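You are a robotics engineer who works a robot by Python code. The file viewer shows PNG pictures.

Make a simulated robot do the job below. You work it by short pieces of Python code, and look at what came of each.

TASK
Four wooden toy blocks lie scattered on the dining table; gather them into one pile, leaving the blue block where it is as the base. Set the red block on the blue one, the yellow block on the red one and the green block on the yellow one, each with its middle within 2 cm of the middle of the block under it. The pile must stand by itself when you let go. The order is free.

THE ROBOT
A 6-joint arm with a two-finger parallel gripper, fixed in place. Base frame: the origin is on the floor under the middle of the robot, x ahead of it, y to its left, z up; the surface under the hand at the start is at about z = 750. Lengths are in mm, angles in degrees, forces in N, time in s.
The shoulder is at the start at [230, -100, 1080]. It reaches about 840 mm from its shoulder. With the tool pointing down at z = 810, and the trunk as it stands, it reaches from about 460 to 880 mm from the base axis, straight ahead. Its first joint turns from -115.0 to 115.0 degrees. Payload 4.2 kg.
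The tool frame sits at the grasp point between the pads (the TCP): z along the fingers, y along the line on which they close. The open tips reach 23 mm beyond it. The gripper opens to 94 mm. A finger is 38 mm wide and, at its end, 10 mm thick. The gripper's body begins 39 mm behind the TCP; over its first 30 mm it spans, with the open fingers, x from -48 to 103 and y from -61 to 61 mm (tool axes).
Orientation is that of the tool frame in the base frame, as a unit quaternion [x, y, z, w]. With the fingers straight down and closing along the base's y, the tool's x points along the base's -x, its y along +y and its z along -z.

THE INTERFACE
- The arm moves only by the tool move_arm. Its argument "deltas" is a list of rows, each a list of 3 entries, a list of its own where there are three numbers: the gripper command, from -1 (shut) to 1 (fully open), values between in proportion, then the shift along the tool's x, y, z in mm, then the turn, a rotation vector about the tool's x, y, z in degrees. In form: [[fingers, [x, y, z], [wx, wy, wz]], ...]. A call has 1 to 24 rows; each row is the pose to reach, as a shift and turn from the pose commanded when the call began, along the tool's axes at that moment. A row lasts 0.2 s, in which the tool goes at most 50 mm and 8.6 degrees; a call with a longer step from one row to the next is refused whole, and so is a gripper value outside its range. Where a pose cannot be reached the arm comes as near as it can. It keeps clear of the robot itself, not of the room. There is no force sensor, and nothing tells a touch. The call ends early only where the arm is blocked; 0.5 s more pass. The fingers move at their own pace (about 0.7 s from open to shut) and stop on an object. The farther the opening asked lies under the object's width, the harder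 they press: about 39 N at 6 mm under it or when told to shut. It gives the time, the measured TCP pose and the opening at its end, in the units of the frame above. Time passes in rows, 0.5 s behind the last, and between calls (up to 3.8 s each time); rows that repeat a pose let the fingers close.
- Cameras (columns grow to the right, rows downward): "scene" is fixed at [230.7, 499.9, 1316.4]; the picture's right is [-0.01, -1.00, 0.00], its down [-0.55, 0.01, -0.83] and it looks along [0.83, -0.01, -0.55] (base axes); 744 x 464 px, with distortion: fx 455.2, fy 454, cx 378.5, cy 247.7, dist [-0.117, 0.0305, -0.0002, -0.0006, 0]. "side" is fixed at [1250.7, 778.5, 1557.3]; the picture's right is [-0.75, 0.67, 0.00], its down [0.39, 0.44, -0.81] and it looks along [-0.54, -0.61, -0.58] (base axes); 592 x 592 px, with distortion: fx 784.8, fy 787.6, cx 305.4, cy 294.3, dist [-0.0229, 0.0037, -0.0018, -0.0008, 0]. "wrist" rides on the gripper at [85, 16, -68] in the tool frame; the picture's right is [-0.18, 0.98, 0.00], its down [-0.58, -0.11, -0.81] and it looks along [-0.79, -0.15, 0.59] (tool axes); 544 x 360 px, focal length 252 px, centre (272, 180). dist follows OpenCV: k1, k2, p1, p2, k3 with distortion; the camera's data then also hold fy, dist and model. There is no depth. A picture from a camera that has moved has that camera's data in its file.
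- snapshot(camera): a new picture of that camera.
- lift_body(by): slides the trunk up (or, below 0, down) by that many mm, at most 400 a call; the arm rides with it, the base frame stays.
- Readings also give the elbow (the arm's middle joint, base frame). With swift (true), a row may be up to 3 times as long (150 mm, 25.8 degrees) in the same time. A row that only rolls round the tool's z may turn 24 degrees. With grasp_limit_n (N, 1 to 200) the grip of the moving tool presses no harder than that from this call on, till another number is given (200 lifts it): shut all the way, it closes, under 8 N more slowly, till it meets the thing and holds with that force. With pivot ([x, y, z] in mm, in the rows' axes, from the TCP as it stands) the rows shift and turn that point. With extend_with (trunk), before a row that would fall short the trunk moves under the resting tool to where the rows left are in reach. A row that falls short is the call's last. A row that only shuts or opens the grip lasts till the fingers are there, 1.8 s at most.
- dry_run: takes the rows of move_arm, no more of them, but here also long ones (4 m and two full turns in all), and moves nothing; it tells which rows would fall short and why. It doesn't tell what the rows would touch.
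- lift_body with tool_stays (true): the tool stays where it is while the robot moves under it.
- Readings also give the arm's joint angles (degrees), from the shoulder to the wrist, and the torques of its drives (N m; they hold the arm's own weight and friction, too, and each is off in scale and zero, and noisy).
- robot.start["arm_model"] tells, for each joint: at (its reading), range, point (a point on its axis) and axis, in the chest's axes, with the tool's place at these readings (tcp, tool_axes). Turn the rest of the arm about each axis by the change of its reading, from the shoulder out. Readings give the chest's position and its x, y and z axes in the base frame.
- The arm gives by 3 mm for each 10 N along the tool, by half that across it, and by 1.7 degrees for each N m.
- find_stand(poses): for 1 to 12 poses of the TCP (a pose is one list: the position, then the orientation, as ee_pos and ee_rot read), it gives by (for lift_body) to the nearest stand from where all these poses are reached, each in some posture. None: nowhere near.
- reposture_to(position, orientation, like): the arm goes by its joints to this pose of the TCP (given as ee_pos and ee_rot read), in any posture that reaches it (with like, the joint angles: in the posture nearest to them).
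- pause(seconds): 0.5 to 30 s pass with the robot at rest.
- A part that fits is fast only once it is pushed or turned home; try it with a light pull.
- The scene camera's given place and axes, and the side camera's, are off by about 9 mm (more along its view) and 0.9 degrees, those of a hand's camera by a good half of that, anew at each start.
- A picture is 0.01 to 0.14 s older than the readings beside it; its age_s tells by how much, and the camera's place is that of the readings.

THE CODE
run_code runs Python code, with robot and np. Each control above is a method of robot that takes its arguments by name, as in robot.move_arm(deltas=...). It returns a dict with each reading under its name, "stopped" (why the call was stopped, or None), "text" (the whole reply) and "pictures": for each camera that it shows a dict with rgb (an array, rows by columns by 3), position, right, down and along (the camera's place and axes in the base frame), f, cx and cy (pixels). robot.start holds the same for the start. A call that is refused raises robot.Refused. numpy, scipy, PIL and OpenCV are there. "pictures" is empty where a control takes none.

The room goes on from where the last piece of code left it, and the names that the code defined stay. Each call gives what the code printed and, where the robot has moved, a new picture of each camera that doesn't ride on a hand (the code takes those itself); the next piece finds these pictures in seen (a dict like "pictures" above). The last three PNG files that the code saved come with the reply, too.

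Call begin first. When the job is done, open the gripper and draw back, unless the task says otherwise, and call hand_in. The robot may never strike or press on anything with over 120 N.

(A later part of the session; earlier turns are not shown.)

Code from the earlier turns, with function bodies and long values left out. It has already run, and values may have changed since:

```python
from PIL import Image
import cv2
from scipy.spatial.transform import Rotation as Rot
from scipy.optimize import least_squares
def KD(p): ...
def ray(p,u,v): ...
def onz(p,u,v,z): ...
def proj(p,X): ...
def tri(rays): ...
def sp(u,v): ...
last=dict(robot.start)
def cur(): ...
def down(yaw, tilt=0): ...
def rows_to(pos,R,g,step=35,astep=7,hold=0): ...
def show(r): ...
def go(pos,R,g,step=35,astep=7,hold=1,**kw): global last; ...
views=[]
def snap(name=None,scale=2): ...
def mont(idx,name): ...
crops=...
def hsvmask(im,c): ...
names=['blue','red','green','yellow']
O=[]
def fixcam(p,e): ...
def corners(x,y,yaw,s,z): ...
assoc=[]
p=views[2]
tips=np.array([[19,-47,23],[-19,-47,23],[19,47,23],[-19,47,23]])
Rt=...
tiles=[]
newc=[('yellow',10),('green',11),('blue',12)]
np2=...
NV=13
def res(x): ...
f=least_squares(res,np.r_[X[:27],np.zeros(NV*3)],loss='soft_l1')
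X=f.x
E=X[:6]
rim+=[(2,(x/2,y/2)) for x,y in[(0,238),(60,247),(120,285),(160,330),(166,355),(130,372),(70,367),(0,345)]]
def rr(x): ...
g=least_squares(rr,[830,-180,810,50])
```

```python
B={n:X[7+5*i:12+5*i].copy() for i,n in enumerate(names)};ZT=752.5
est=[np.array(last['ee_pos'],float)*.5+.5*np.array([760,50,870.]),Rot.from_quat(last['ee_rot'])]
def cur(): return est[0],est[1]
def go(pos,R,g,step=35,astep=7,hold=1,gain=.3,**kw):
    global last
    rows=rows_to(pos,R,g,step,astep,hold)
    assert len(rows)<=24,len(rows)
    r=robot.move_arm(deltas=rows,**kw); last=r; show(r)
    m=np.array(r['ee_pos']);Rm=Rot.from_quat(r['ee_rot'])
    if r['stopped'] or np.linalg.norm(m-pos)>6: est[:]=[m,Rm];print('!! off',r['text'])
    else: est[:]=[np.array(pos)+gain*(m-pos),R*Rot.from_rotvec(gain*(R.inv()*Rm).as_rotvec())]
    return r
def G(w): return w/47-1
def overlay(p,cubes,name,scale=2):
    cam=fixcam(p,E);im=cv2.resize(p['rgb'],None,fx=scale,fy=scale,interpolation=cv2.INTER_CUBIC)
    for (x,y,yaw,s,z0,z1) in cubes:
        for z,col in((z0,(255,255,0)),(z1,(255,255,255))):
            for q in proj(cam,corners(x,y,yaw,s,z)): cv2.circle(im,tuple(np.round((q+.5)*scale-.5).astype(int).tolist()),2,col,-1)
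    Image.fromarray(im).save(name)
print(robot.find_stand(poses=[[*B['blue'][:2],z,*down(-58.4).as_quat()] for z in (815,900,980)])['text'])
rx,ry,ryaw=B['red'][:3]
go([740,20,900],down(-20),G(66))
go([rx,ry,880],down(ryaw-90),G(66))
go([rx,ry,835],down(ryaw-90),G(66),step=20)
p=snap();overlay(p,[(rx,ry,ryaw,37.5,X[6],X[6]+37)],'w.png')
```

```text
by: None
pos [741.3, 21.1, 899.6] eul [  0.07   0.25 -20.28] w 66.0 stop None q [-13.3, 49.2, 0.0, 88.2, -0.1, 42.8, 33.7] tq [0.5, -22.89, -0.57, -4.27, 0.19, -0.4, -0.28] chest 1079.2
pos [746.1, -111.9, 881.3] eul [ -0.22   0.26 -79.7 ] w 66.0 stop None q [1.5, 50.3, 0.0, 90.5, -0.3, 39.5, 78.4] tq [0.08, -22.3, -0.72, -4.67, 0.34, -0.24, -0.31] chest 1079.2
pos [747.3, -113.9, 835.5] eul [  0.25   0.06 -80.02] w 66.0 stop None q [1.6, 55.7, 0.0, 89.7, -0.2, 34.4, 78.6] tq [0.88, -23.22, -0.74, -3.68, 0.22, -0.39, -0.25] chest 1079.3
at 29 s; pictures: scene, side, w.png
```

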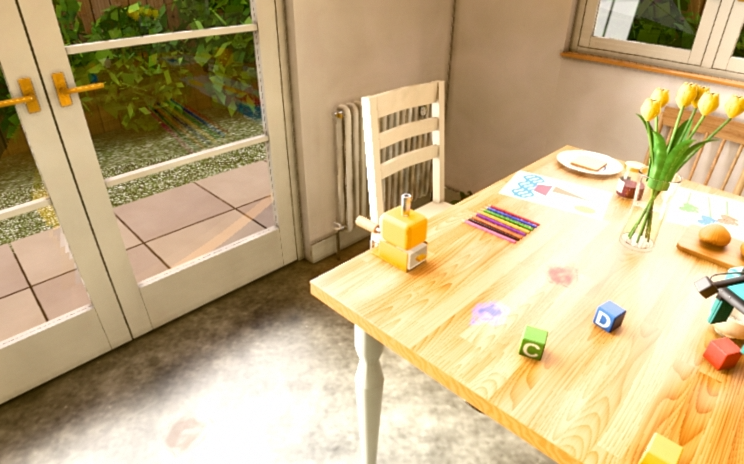

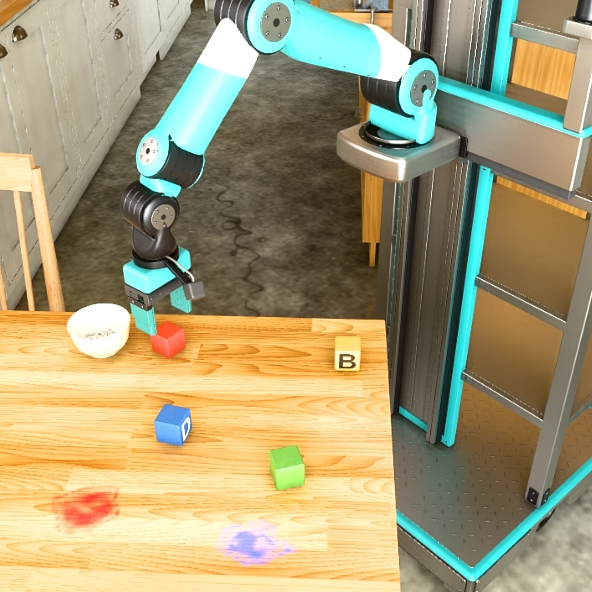

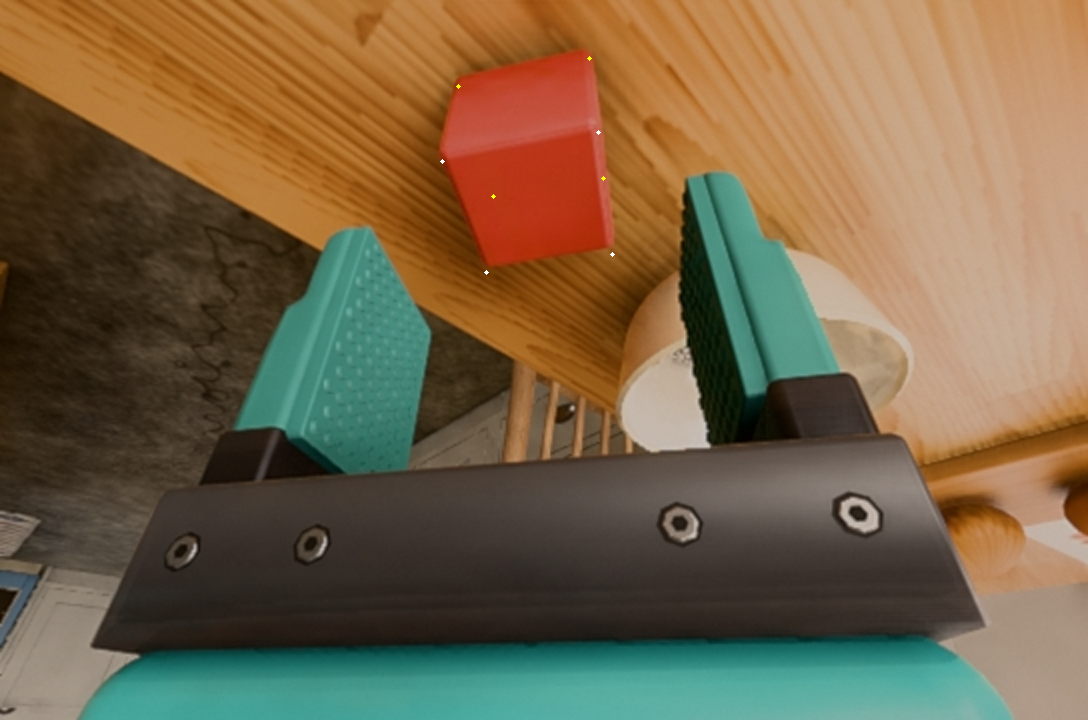

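```python
bx,by,byaw=B['blue'][:3]
for z in (815,835,860,900,930,980):
    print(z,robot.find_stand(poses=[[bx,by,z,*down(-58.4).as_quat()]])['text'],'|',robot.dry_run(deltas=rows_to([bx,by,z],down(-58.4),0))['text'])
```

```text
815 by: None | every row is in reach
835 by: None | every row is in reach
860 by: None | every row is in reach
900 by: None | every row is in reach
930 by: None | every row is in reach
980 by: None | every row is in reach
at 29 s; pictures: scene, side
```

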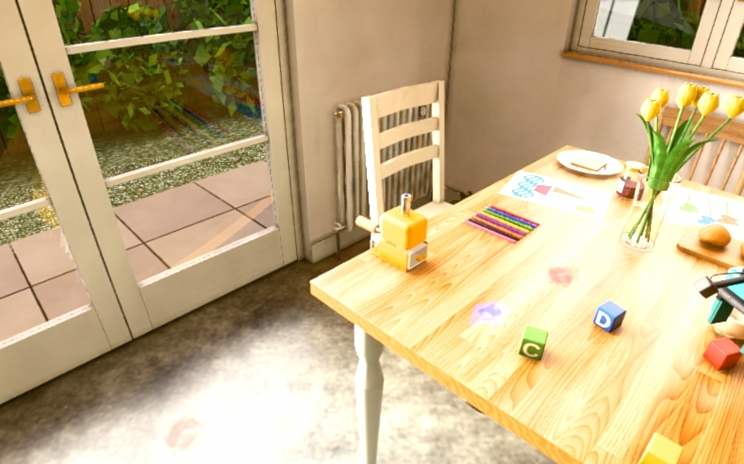

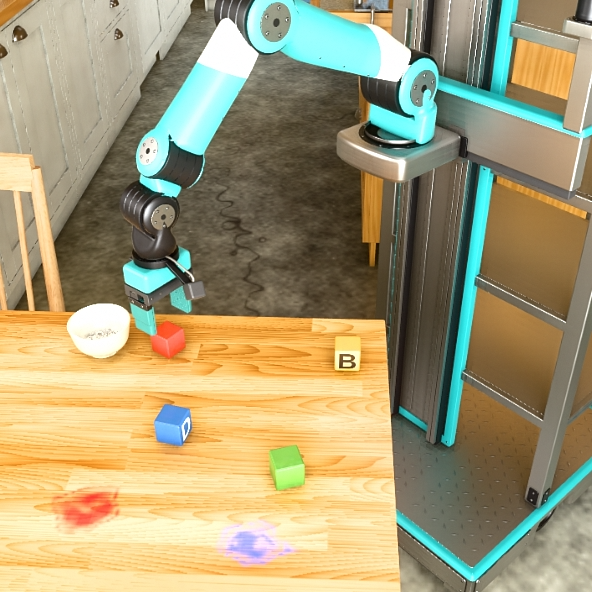

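```python
gp=np.array([rx-0.5,ry+1.5,783.]);Rg=down(ryaw-90)
go([gp[0],gp[1],803],Rg,G(62),step=12)
go(gp,Rg,G(62),step=7)
p=snap();overlay(p,[(rx,ry,ryaw,37.5,X[6],X[6]+37)],'w.png')
def sidecrop(name,box=(40,250,420,540),s=3):
    im=robot.snapshot(camera='side')['pictures']['side']['rgb']
    Image.fromarray(im).crop(box).resize(((box[2]-box[0])*s,(box[3]-box[1])*s),Image.LANCZOS).save(name)
sidecrop('s.png',(40,240,260,400),4)
```

```text
pos [743.9, -112.8, 803.0] eul [  0.18   0.15 -80.02] w 61.6 stop None q [1.5, 59.6, 0.0, 88.7, -0.2, 31.5, 78.7] tq [0.69, -23.65, -0.57, -3.35, 0.22, -0.39, -0.27] chest 1079.2
pos [746.1, -110.4, 784.1] eul [  0.16  -0.01 -79.77] w 61.6 stop None q [1.1, 62.4, 0.0, 87.3, 0.1, 30.2, 78.6] tq [0.73, -23.34, -0.68, -3.54, 0.15, -0.34, -0.19] chest 1079.2
at 31 s; pictures: scene, side, w.png, s.png
```

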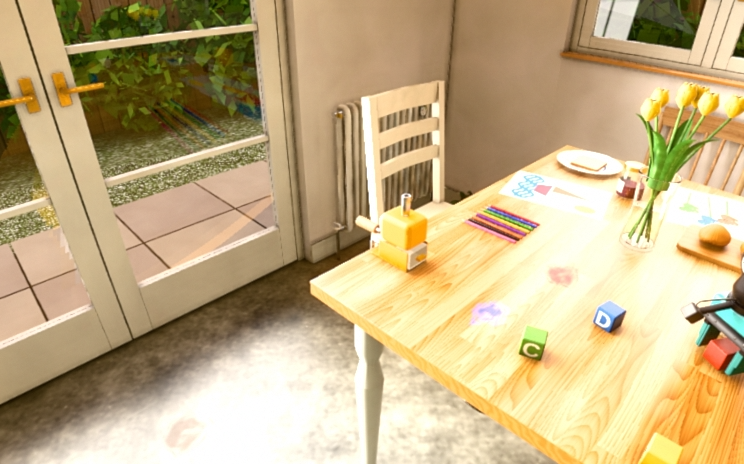

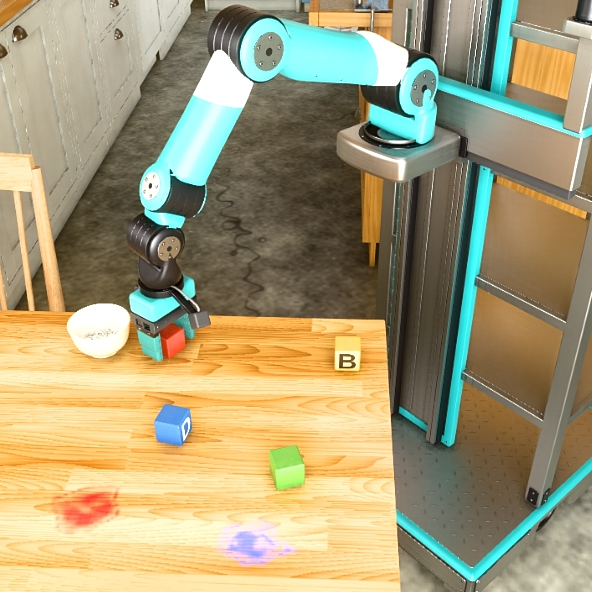

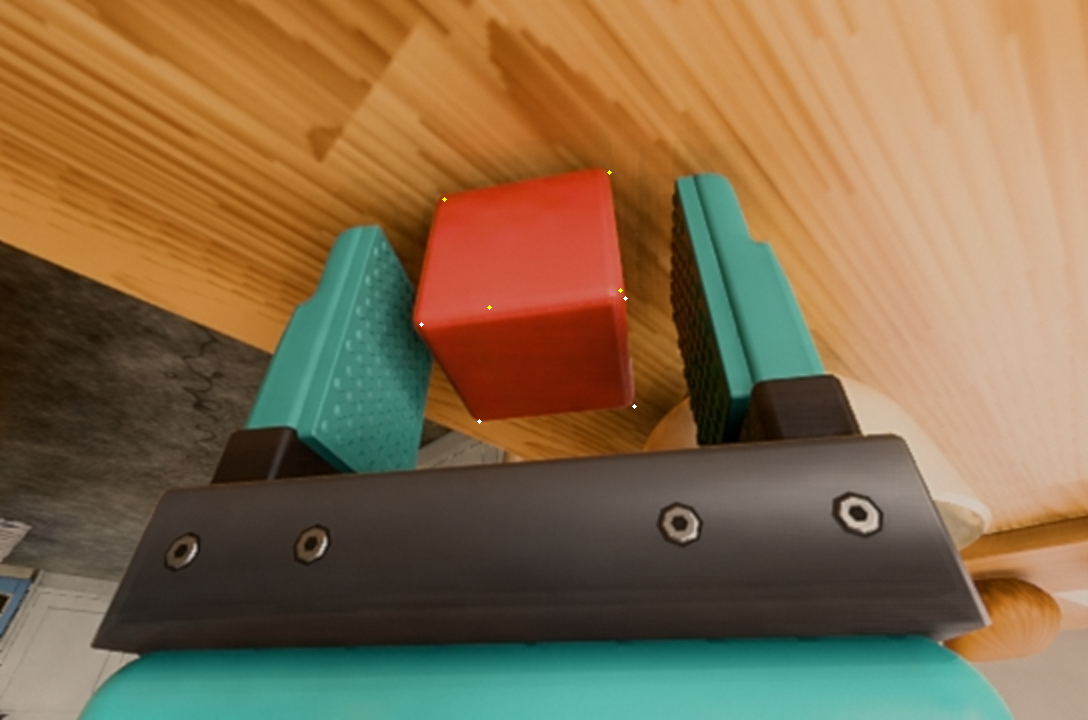

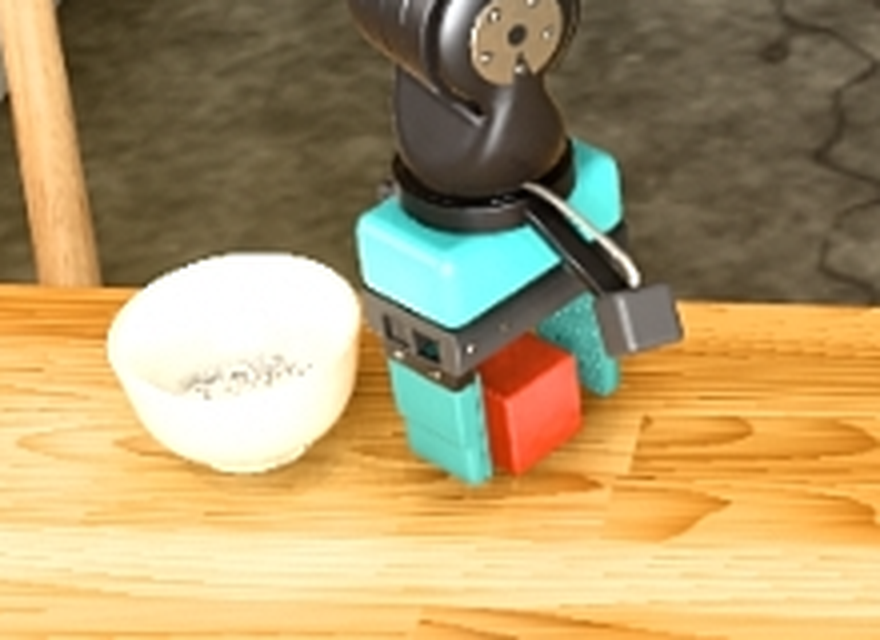

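```python
def grip(g,n=1,**kw):
    global last
    r=robot.move_arm(deltas=[[float(g),[0,0,0],[0,0,0]]]*n,**kw);last=r;show(r);return r
grip(-1,4,grasp_limit_n=20)
snap('a.png')
zg_red=est[0][2];print('grasp z',zg_red)
assert 32<last['gripper_width']<42
go([gp[0],gp[1],870],Rg,-1,step=18)
Rp=down(byaw-90)
go([bx,by,870],Rp,-1,step=25)
go([bx,by,842],Rp,-1,step=10)
p=snap();overlay(p,[(bx,by,byaw,37.5,X[6],X[6]+37)],'w.png')
sidecrop('s.png',(70,300,290,470),4)
```

```text
pos [745.6, -110.6, 783.9] eul [  0.16  -0.01 -79.7 ] w 39.4 stop None q [1.2, 62.3, 0.0, 87.4, 0.1, 30.1, 78.5] tq [0.48, -23.63, -0.75, -3.63, 0.22, -0.26, -0.26] chest 1079.2
grasp z 783.33
pos [744.1, -111.7, 870.0] eul [  0.16  -0.01 -79.7 ] w 39.4 stop None q [1.2, 51.2, 0.0, 91.2, 0.1, 37.5, 78.5] tq [0.62, -23.15, -0.78, -4.26, 0.26, -0.25, -0.27] chest 1079.2
pos [851.3, 56.5, 868.2] eul [  0.06  -0.1  -58.67] w 39.4 stop None q [-14.3, 73.0, 0.0, 42.7, 0.4, 64.4, 72.5] tq [0.33, -26.96, -0.64, -6.17, 0.34, -0.34, -0.29] chest 1079.3
pos [850.9, 57.1, 841.9] eul [  0.06  -0.1  -58.67] w 39.4 stop None q [-14.3, 76.1, 0.0, 41.1, 0.4, 62.8, 72.6] tq [0.91, -26.51, -0.85, -6.38, 0.15, -0.34, -0.23] chest 1079.2
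at 37 s; pictures: scene, side, a.png, w.png, s.png
```

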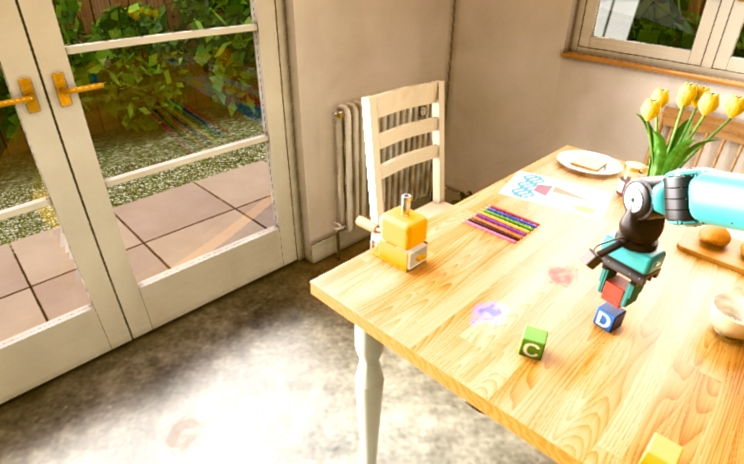

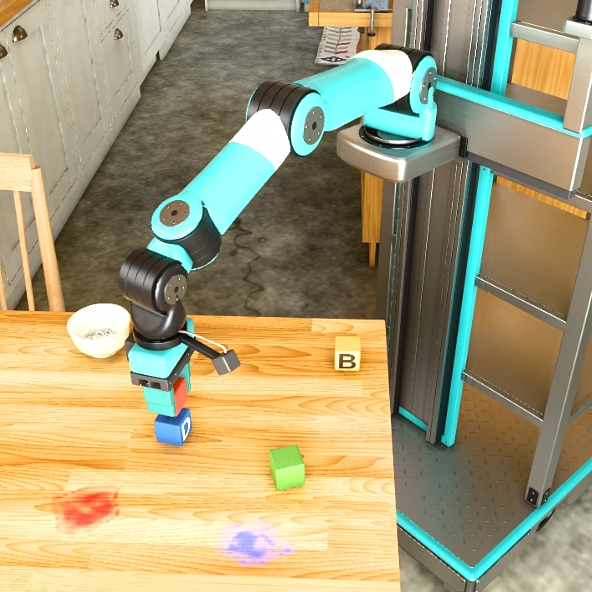

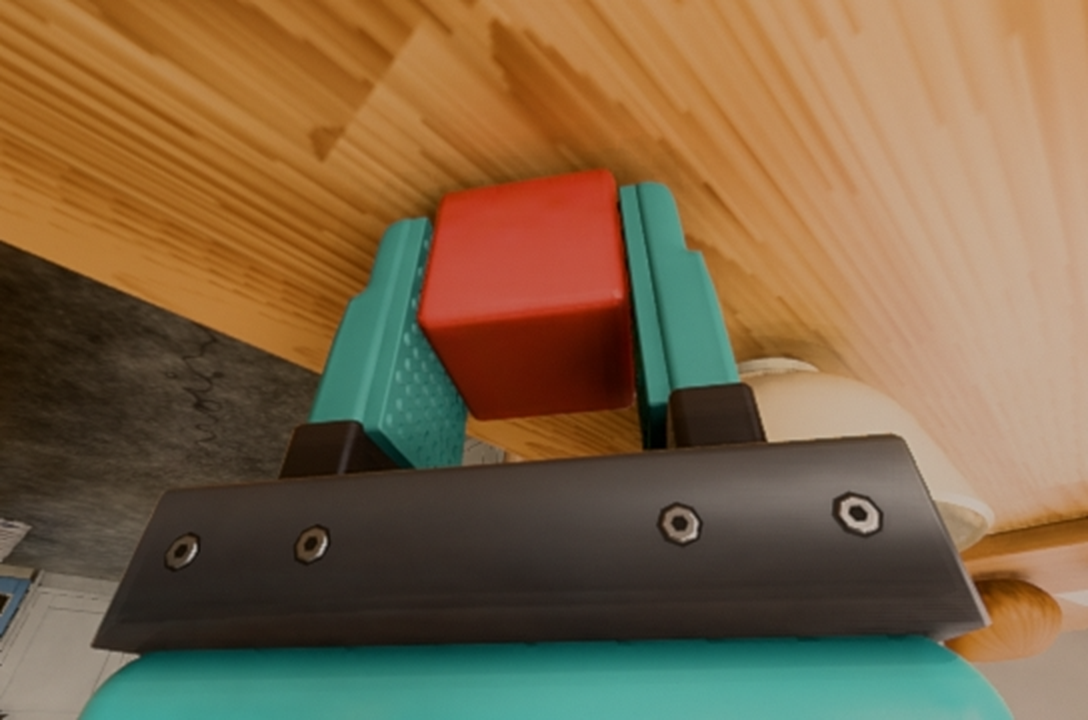

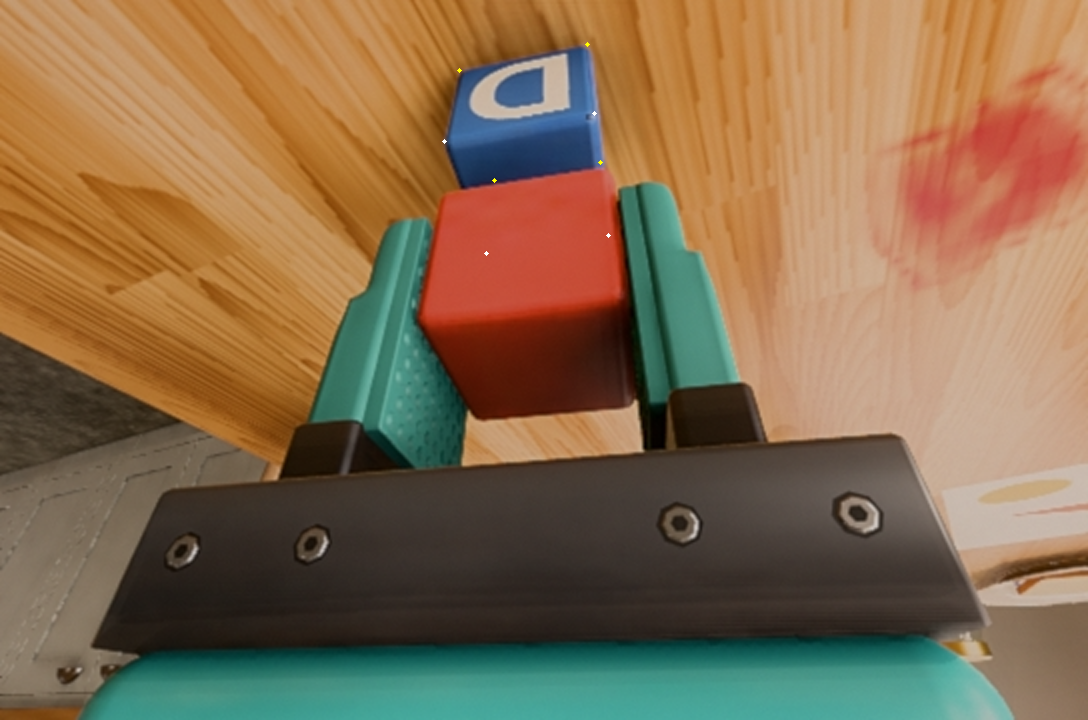

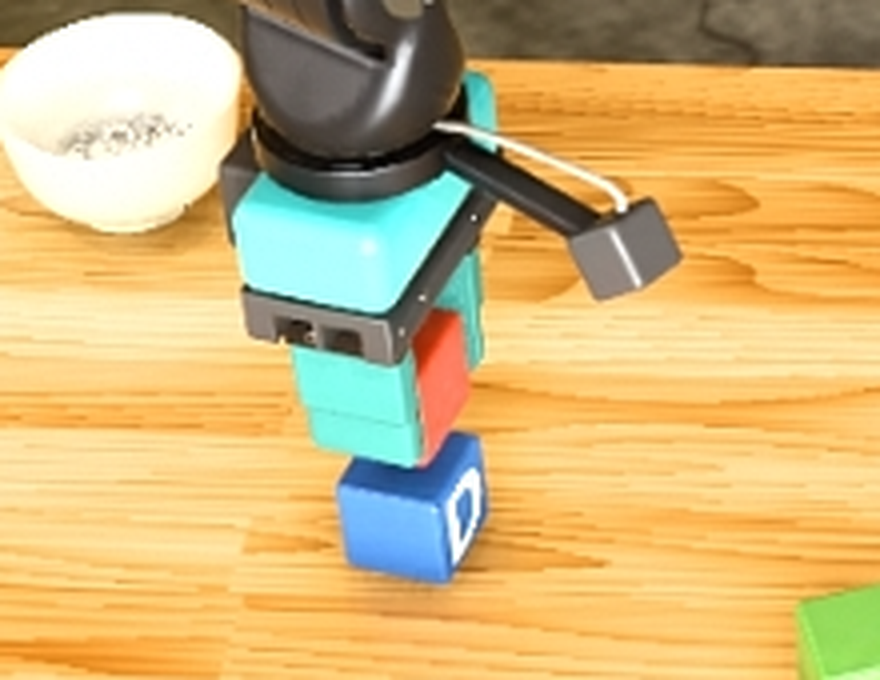

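```python
pp=np.array([bx+1.0,by+0.0])
go([*pp,826],Rp,-1,step=5)
p=snap()
def wcrop(p,name,box=(180,20,360,220),s=5):
    Image.fromarray(p['rgb']).crop(box).resize(((box[2]-box[0])*s,(box[3]-box[1])*s),Image.LANCZOS).save(name)
wcrop(p,'w.png')
sidecrop('s.png',(120,360,240,460),7)
```

```text
pos [852.8, 57.6, 827.6] eul [ -0.04  -0.16 -58.67] w 39.4 stop None q [-14.3, 78.7, 0.0, 38.5, 0.4, 62.8, 72.5] tq [0.75, -27.53, -0.97, -6.1, 0.28, -0.36, -0.27] chest 1079.2
at 38 s; pictures: scene, side, w.png, s.png
```

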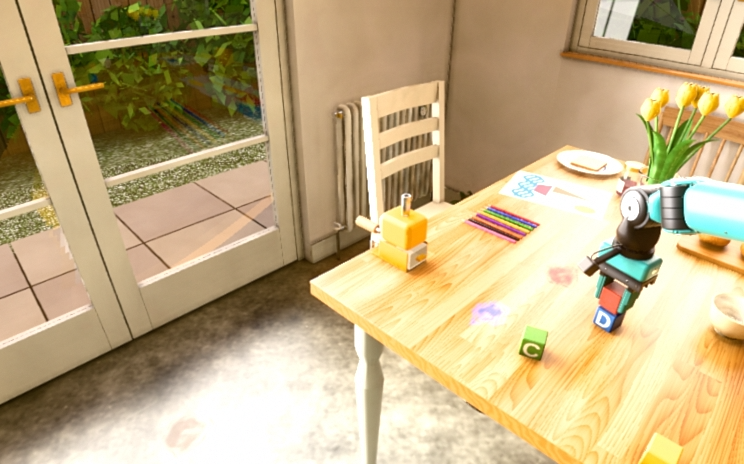

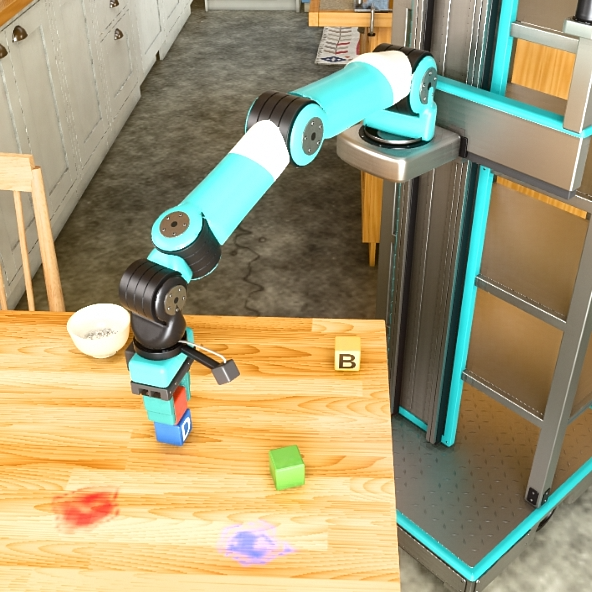

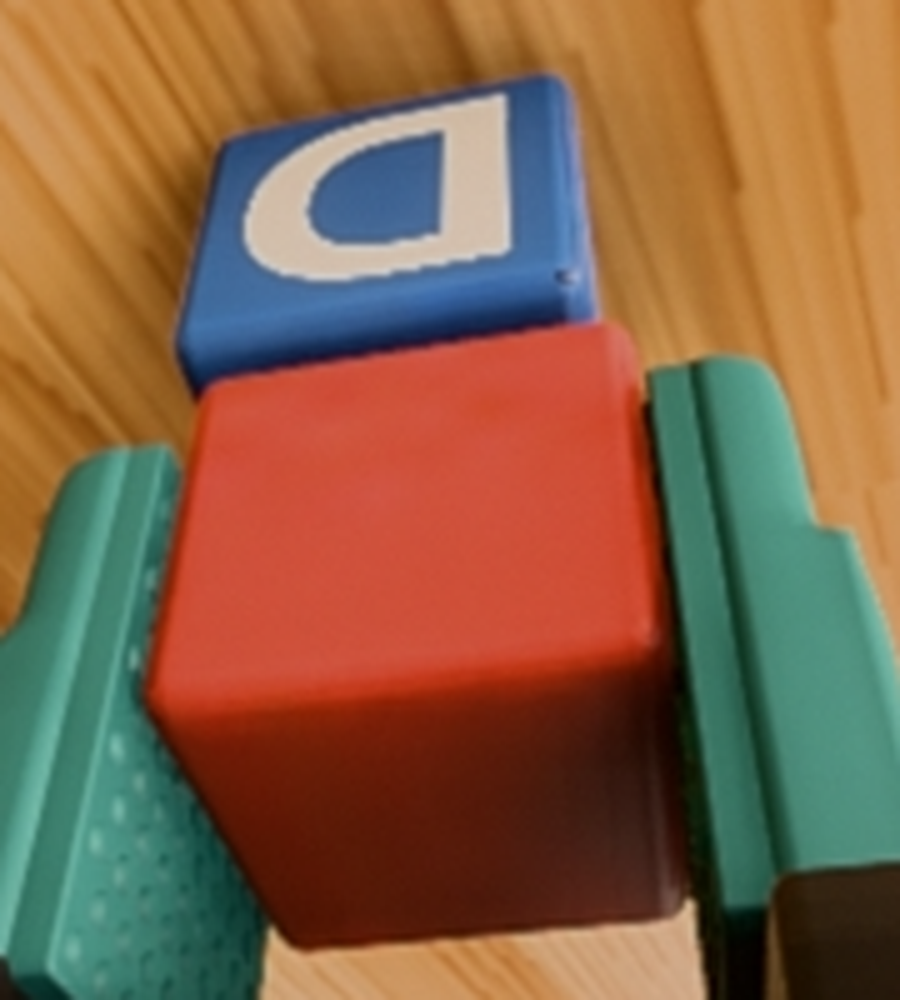

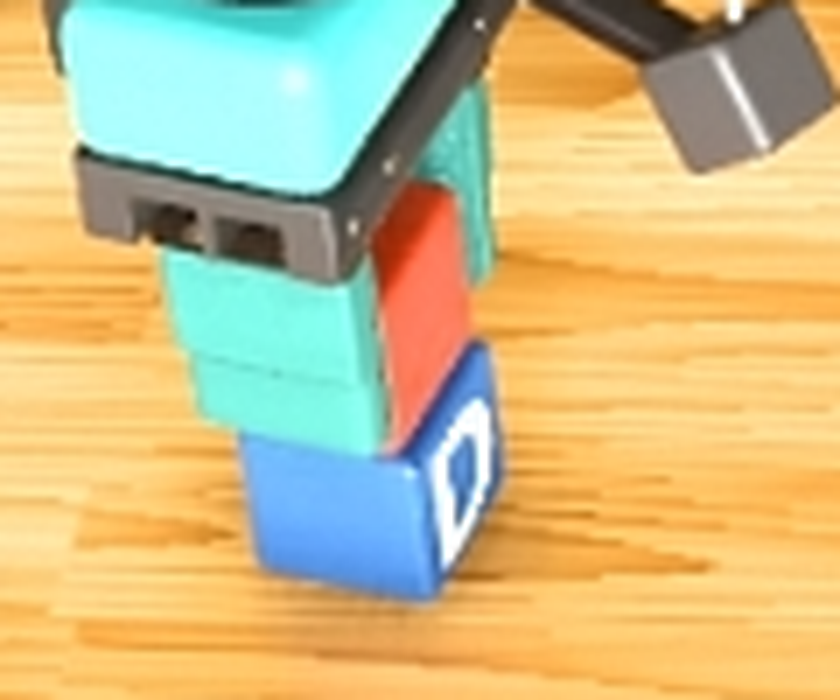

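```python
def rel(d,g,step=3,hold=1):
    global last
    tgt=est[0]+est[1].apply(d)
    return go(tgt,est[1],g,step=step,hold=hold,gain=0)
rel([1.5,-2.3,0],-1)
rel([0,0,est[0][2]-822.5],-1,step=2)
p=snap();wcrop(p,'w.png');print(est[0])
sidecrop('s.png',(120,360,240,460),7)
```

```text
pos [849.3, 56.8, 825.8] eul [  0.06  -0.1  -58.67] w 39.4 stop None q [-14.4, 77.4, 0.0, 41.4, 0.4, 61.1, 72.6] tq [0.54, -26.95, -0.76, -6.46, 0.31, -0.21, -0.19] chest 1079.2
pos [849.9, 57.3, 822.6] eul [  0.06  -0.1  -58.67] w 39.4 stop None q [-14.4, 77.8, 0.0, 41.0, 0.4, 61.1, 72.6] tq [0.43, -26.61, -0.73, -5.86, 0.24, -0.39, -0.24] chest 1079.2
[849.17  57.4  822.5 ]
at 40 s; pictures: scene, side, w.png, s.png
```

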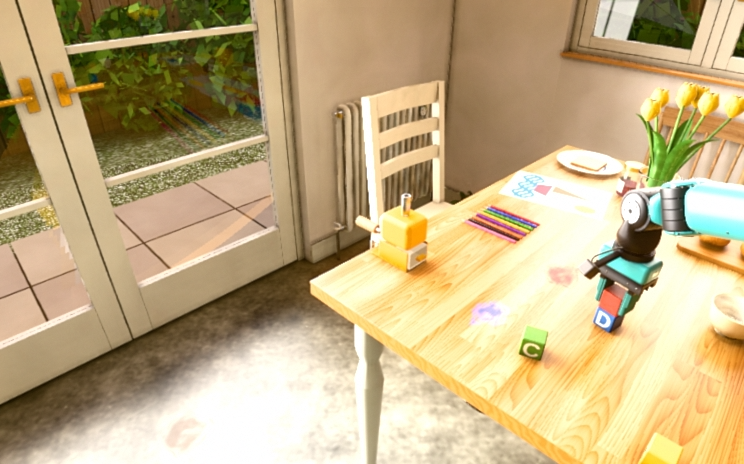

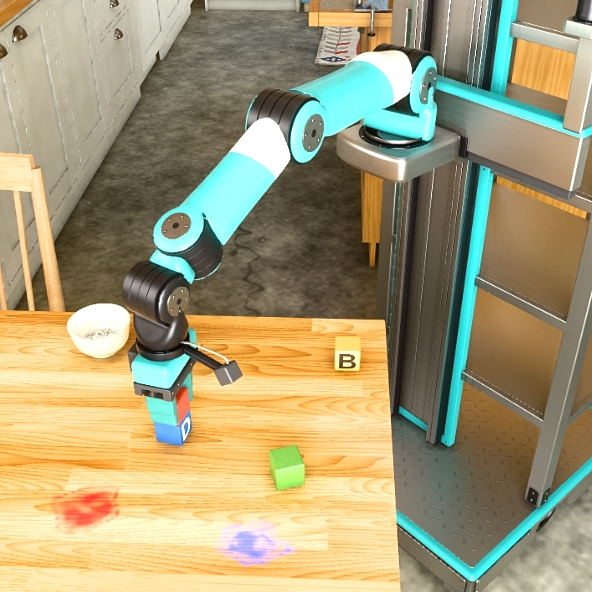

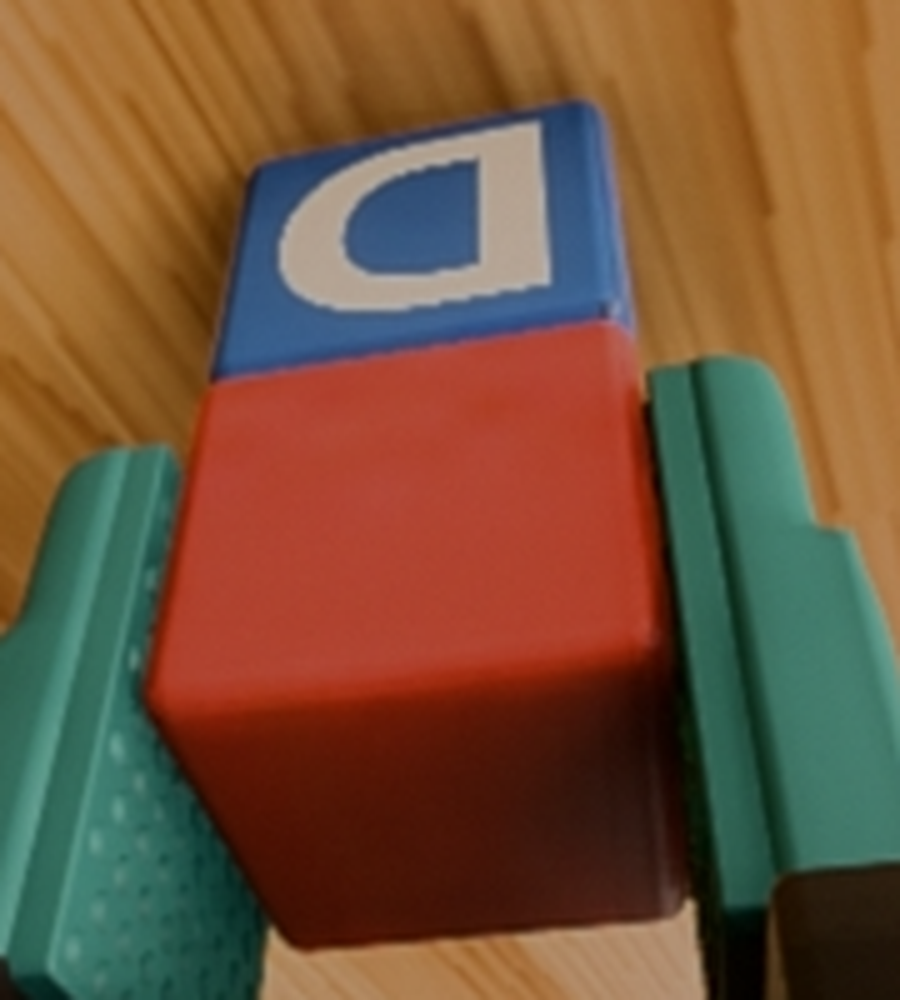

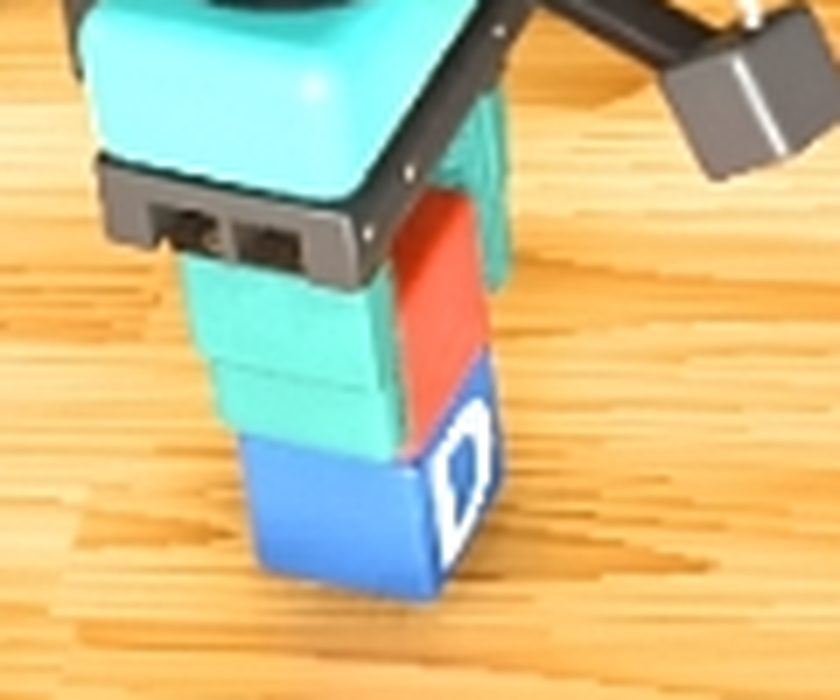

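```python
def shift(p,q,box):
    a=cv2.cvtColor(p['rgb'],cv2.COLOR_RGB2GRAY).astype(np.float32);b=cv2.cvtColor(q['rgb'],cv2.COLOR_RGB2GRAY).astype(np.float32)
    x0,y0,x1,y1=box;W=np.array([[1,0,x0],[0,1,y0]],np.float32)
    try:
        cc,W=cv2.findTransformECC(a[y0:y1,x0:x1],b,W,cv2.MOTION_TRANSLATION,(3,60,1e-5),None,1)
        return W[:,2]-[x0,y0],round(cc,3)
    except Exception as e: return None
p0=views[-1]
rel([0,0,1.2],-1,hold=2);p1=snap();print('blue shift',shift(p0,p1,(232,42,298,82)))
place_red=est[0].copy()
grip(G(44),2);grip(G(66),2)
p2=snap();print('blue shift',shift(p1,p2,(232,42,298,82)),'red shift',shift(p1,p2,(240,80,295,175)))
wcrop(p2,'w.png')
go([*place_red[:2],890],Rp,G(66),step=15)
p=snap('a.png')
yx,yy,yyaw=B['yellow'][:3];Ry=down(yyaw-90)
go([yx,yy,890],Ry,G(66))
go([yx,yy,835],Ry,G(66),step=20)
p=snap();overlay(p,[(yx,yy,yyaw,37.5,X[6],X[6]+37)],'b.png')
```

```text
pos [849.8, 57.3, 822.4] eul [ -0.24  -0.27 -58.31] w 39.4 stop None q [-14.4, 78.0, 0.0, 40.7, 0.5, 61.4, 72.2] tq [0.62, -24.06, -0.88, -4.67, 0.03, -0.11, -0.28] chest 1079.3
blue shift (array([0.55, 0.13]), 0.995)
pos [848.6, 57.4, 819.9] eul [ -0.24  -0.27 -58.31] w 43.8 stop None q [-14.4, 78.2, 0.0, 40.7, 0.6, 61.2, 72.1] tq [0.44, -26.76, -0.82, -6.0, 0.21, -0.26, -0.21] chest 1079.2
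pos [848.4, 56.9, 822.0] eul [ -0.24  -0.27 -58.31] w 66.0 stop None q [-14.4, 78.0, 0.0, 41.1, 0.5, 61.0, 72.2] tq [0.51, -26.56, -0.66, -6.28, 0.25, -0.34, -0.23] chest 1079.2
blue shift (array([0.88, 1.98]), 0.989) red shift (array([1.82, 2.51]), 0.988)
pos [849.1, 57.3, 891.7] eul [ -0.24  -0.27 -58.31] w 66.0 stop None q [-14.4, 70.3, 0.0, 44.3, 0.6, 65.5, 72.0] tq [0.65, -26.35, -0.69, -6.3, 0.24, -0.27, -0.27] chest 1079.2
pos [552.2, 110.0, 890.1] eul [ -0.09   0.21 -45.03] w 66.0 stop None q [-32.9, 36.2, 0.0, 122.1, -0.2, 21.9, 78.1] tq [0.82, -17.43, -0.71, -2.96, 0.12, -0.22, -0.27] chest 1079.2
pos [555.0, 111.0, 834.9] eul [ -0.09   0.21 -45.03] w 66.0 stop None q [-32.8, 44.9, 0.0, 120.3, -0.2, 15.1, 78.0] tq [0.44, -19.3, -0.69, -1.45, 0.19, -0.37, -0.21] chest 1079.2
at 47 s; pictures: scene, side, w.png, a.png, b.png
```

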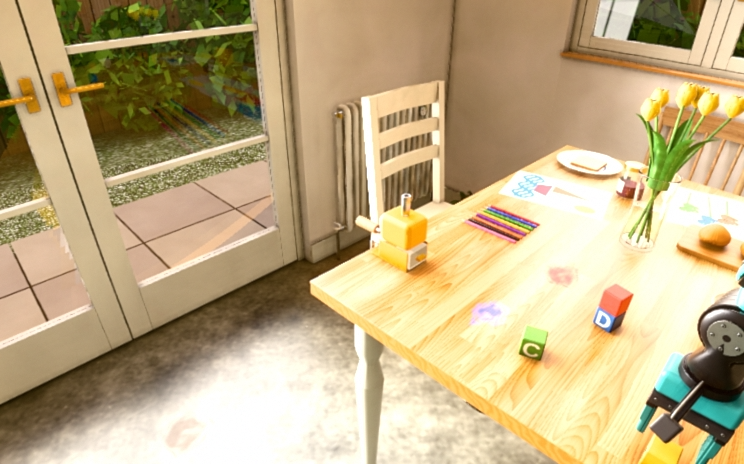

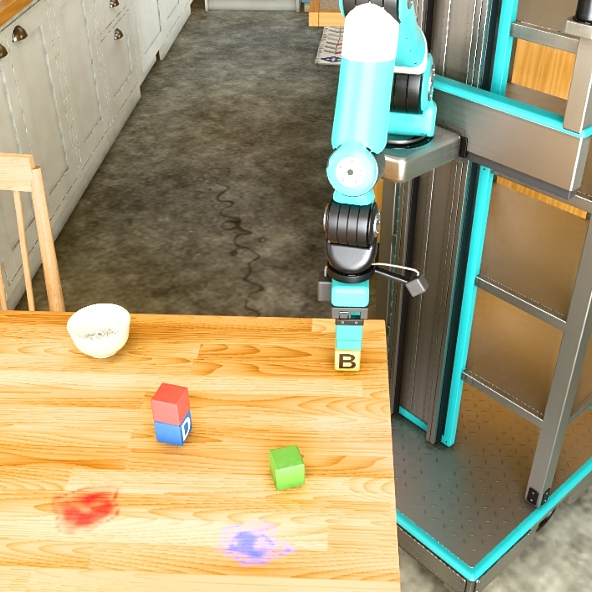

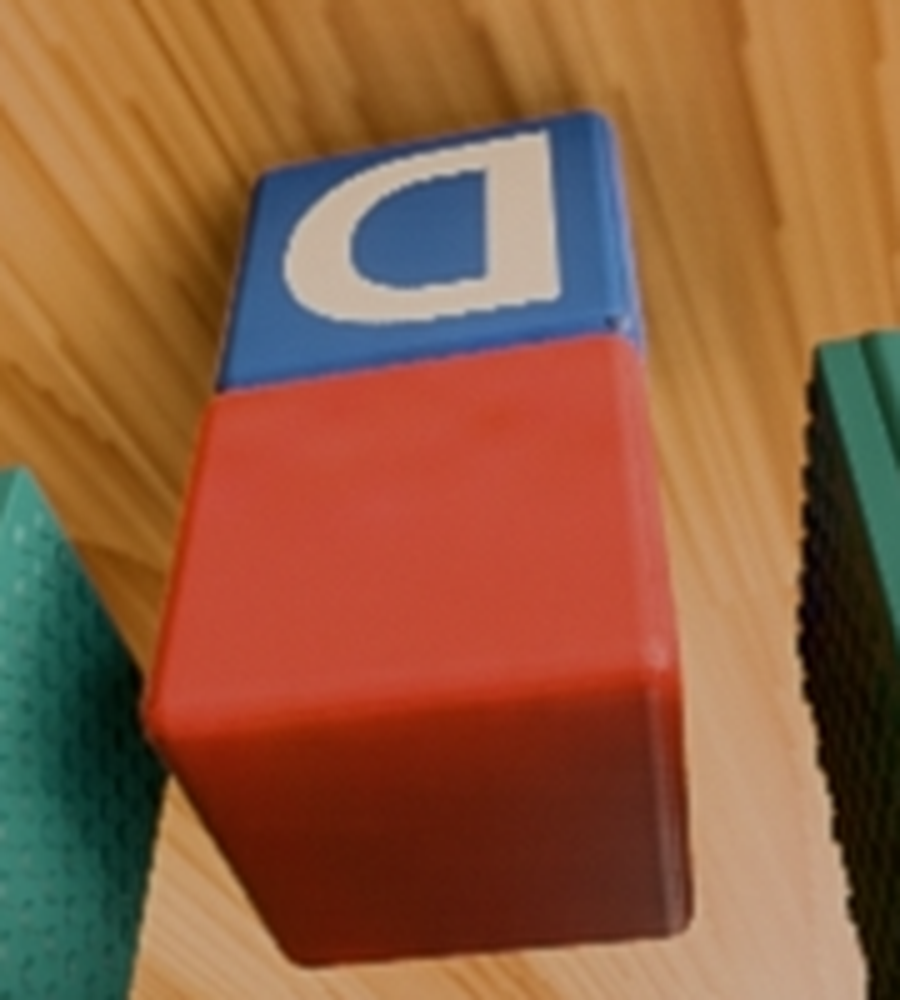

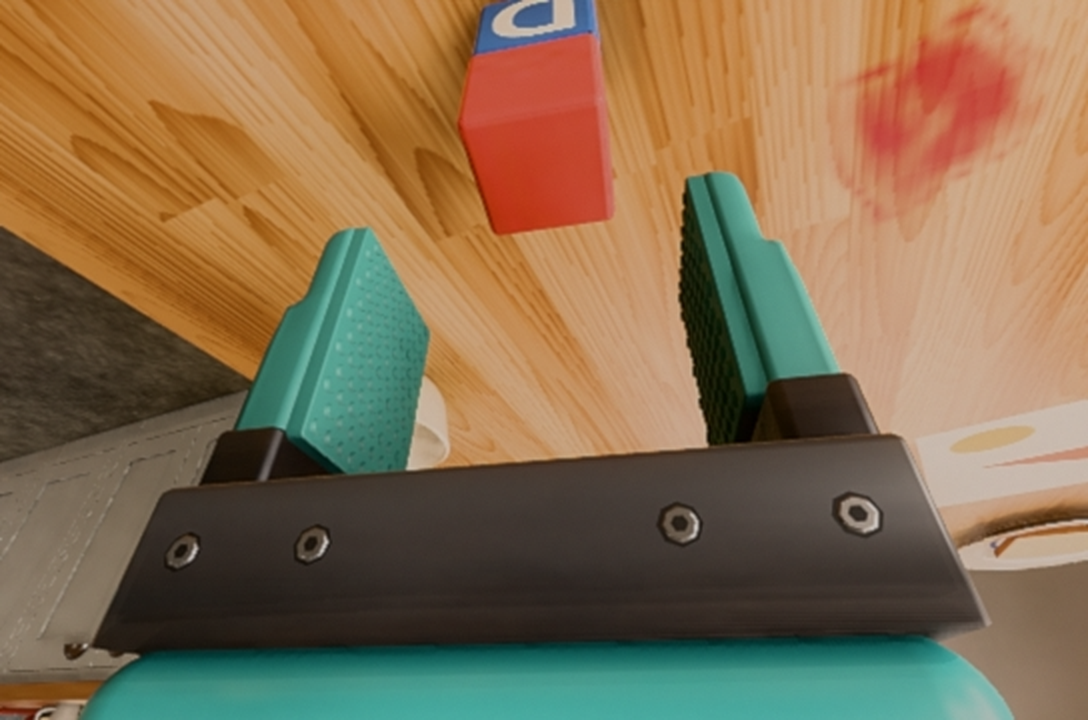

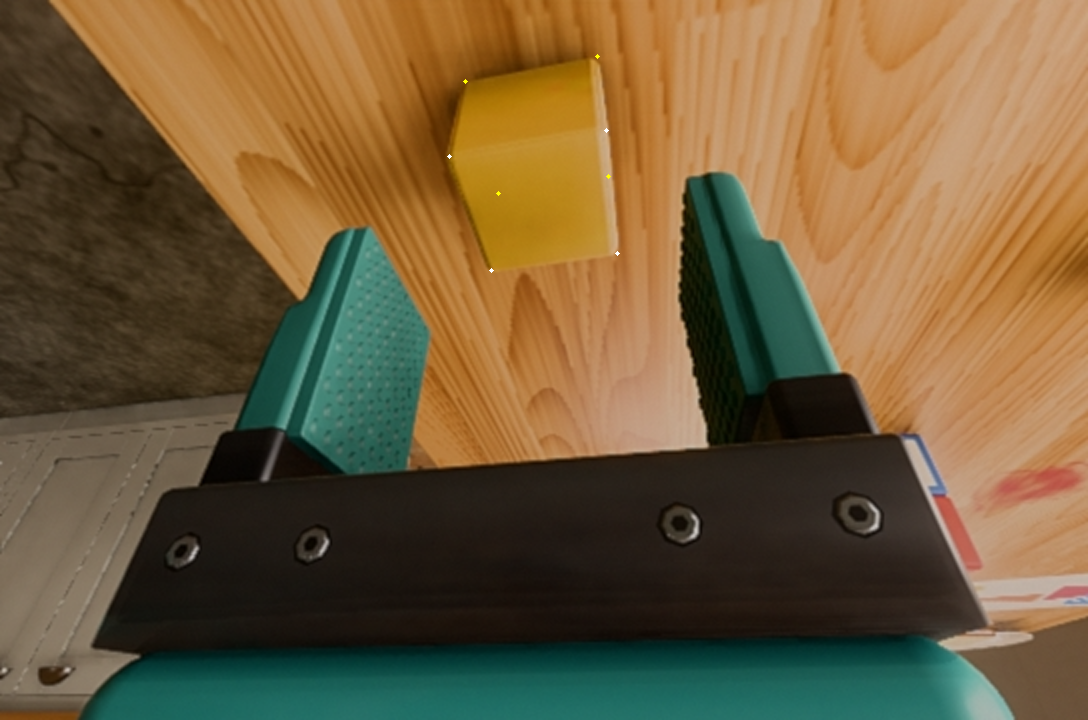

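```python
print(robot.dry_run(deltas=rows_to([yx,yy,783.3],Ry,G(66)))['text'])
go([yx,yy,803],Ry,G(66),step=12)
go([yx,yy,783.3],Ry,G(66),step=7)
p=snap();overlay(p,[(yx,yy,yyaw,37.5,X[6],X[6]+37)],'w.png')
```

```text
every row is in reach
pos [553.8, 113.1, 805.0] eul [ -0.09   0.21 -45.03] w 66.0 stop None q [-33.1, 49.8, 0.0, 118.8, -0.2, 11.6, 78.2] tq [0.76, -19.3, -0.88, -1.36, 0.2, -0.31, -0.29] chest 1079.2
pos [554.9, 111.7, 783.3] eul [  0.     0.   -45.39] w 66.0 stop None q [-33.1, 53.1, 0.0, 117.8, 0.0, 9.0, 78.5] tq [0.84, -19.53, -0.56, -1.22, 0.15, -0.19, -0.29] chest 1079.2
at 49 s; pictures: scene, side, w.png
```

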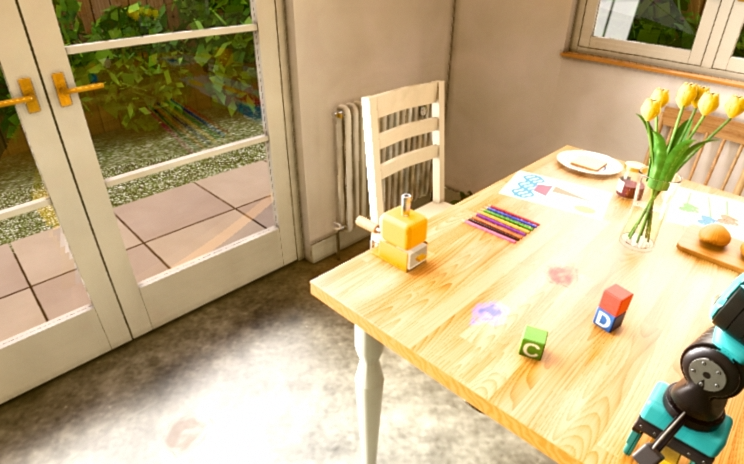

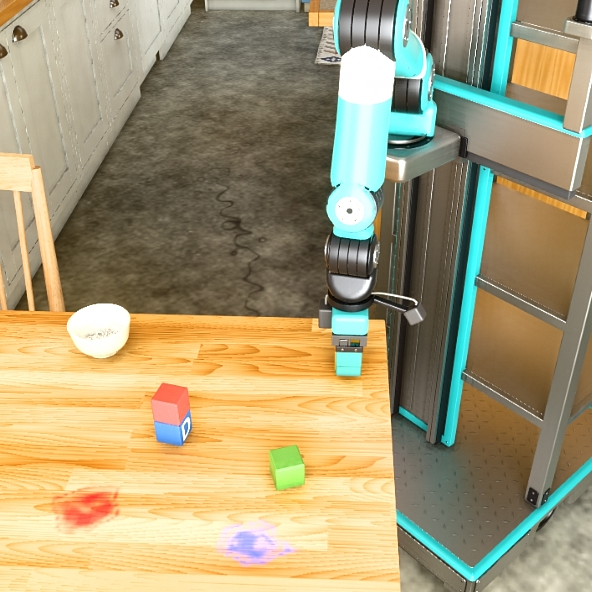

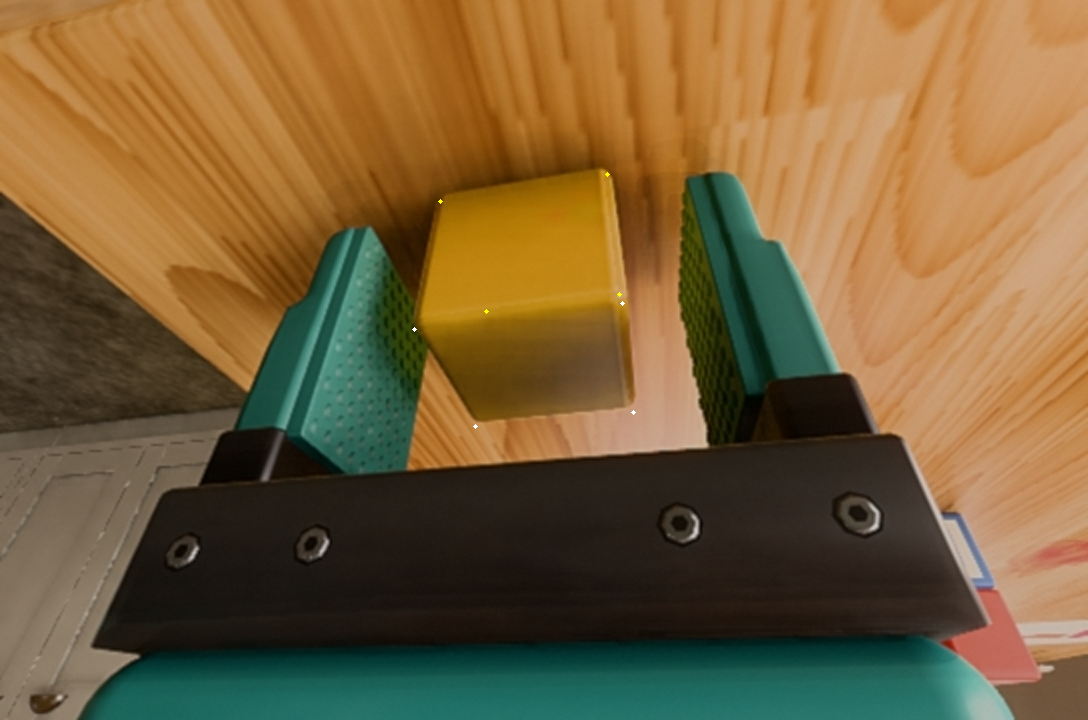

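```python
grip(-1,4,grasp_limit_n=20)
zg_y=est[0][2];print('grasp z',zg_y)
assert 35<last['gripper_width']<43
go([yx,yy,905],Ry,-1,step=22)
pxy=np.array([849.6,57.3])
go([*pxy,905],Rp,-1,step=28)
go([*pxy,880],Rp,-1,step=10)
go([*pxy,866],Rp,-1,step=5)
p=snap();wcrop(p,'w.png',(180,0,360,220),4)
sidecrop('s.png',(110,330,240,460),6)
```

```text
pos [554.6, 111.7, 783.0] eul [  0.     0.   -45.39] w 39.4 stop None q [-33.1, 53.2, 0.0, 117.8, 0.0, 8.9, 78.5] tq [0.6, -19.9, -0.81, -1.01, 0.26, -0.33, -0.25] chest 1079.2
grasp z 783.3
pos [554.0, 110.9, 904.5] eul [  0.     0.   -45.39] w 10.4 stop None q [-33.1, 33.9, 0.0, 121.8, -0.1, 24.1, 78.5] tq [0.89, -17.3, -0.69, -2.46, 0.22, -0.35, -0.27] chest 1079.2
pos [849.4, 58.9, 904.4] eul [  0.2    0.11 -58.41] w 0.1 stop None q [-14.2, 68.9, 0.0, 44.5, -0.4, 66.4, 73.0] tq [0.4, -26.69, -0.8, -5.96, 0.33, -0.37, -0.28] chest 1079.2
pos [849.8, 56.7, 879.2] eul [  0.3    0.17 -58.41] w 0.1 stop None q [-14.1, 71.2, 0.0, 44.4, -0.3, 64.2, 72.8] tq [0.5, -26.72, -0.7, -5.83, 0.26, -0.35, -0.27] chest 1079.2
pos [848.8, 56.5, 866.2] eul [ -0.14  -0.21 -58.41] w 0.1 stop None q [-14.4, 72.7, 0.0, 43.8, 0.8, 63.5, 72.1] tq [0.93, -26.33, -0.68, -6.42, 0.23, -0.25, -0.25] chest 1079.2
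at 59 s; pictures: scene, side, w.png, s.png
```

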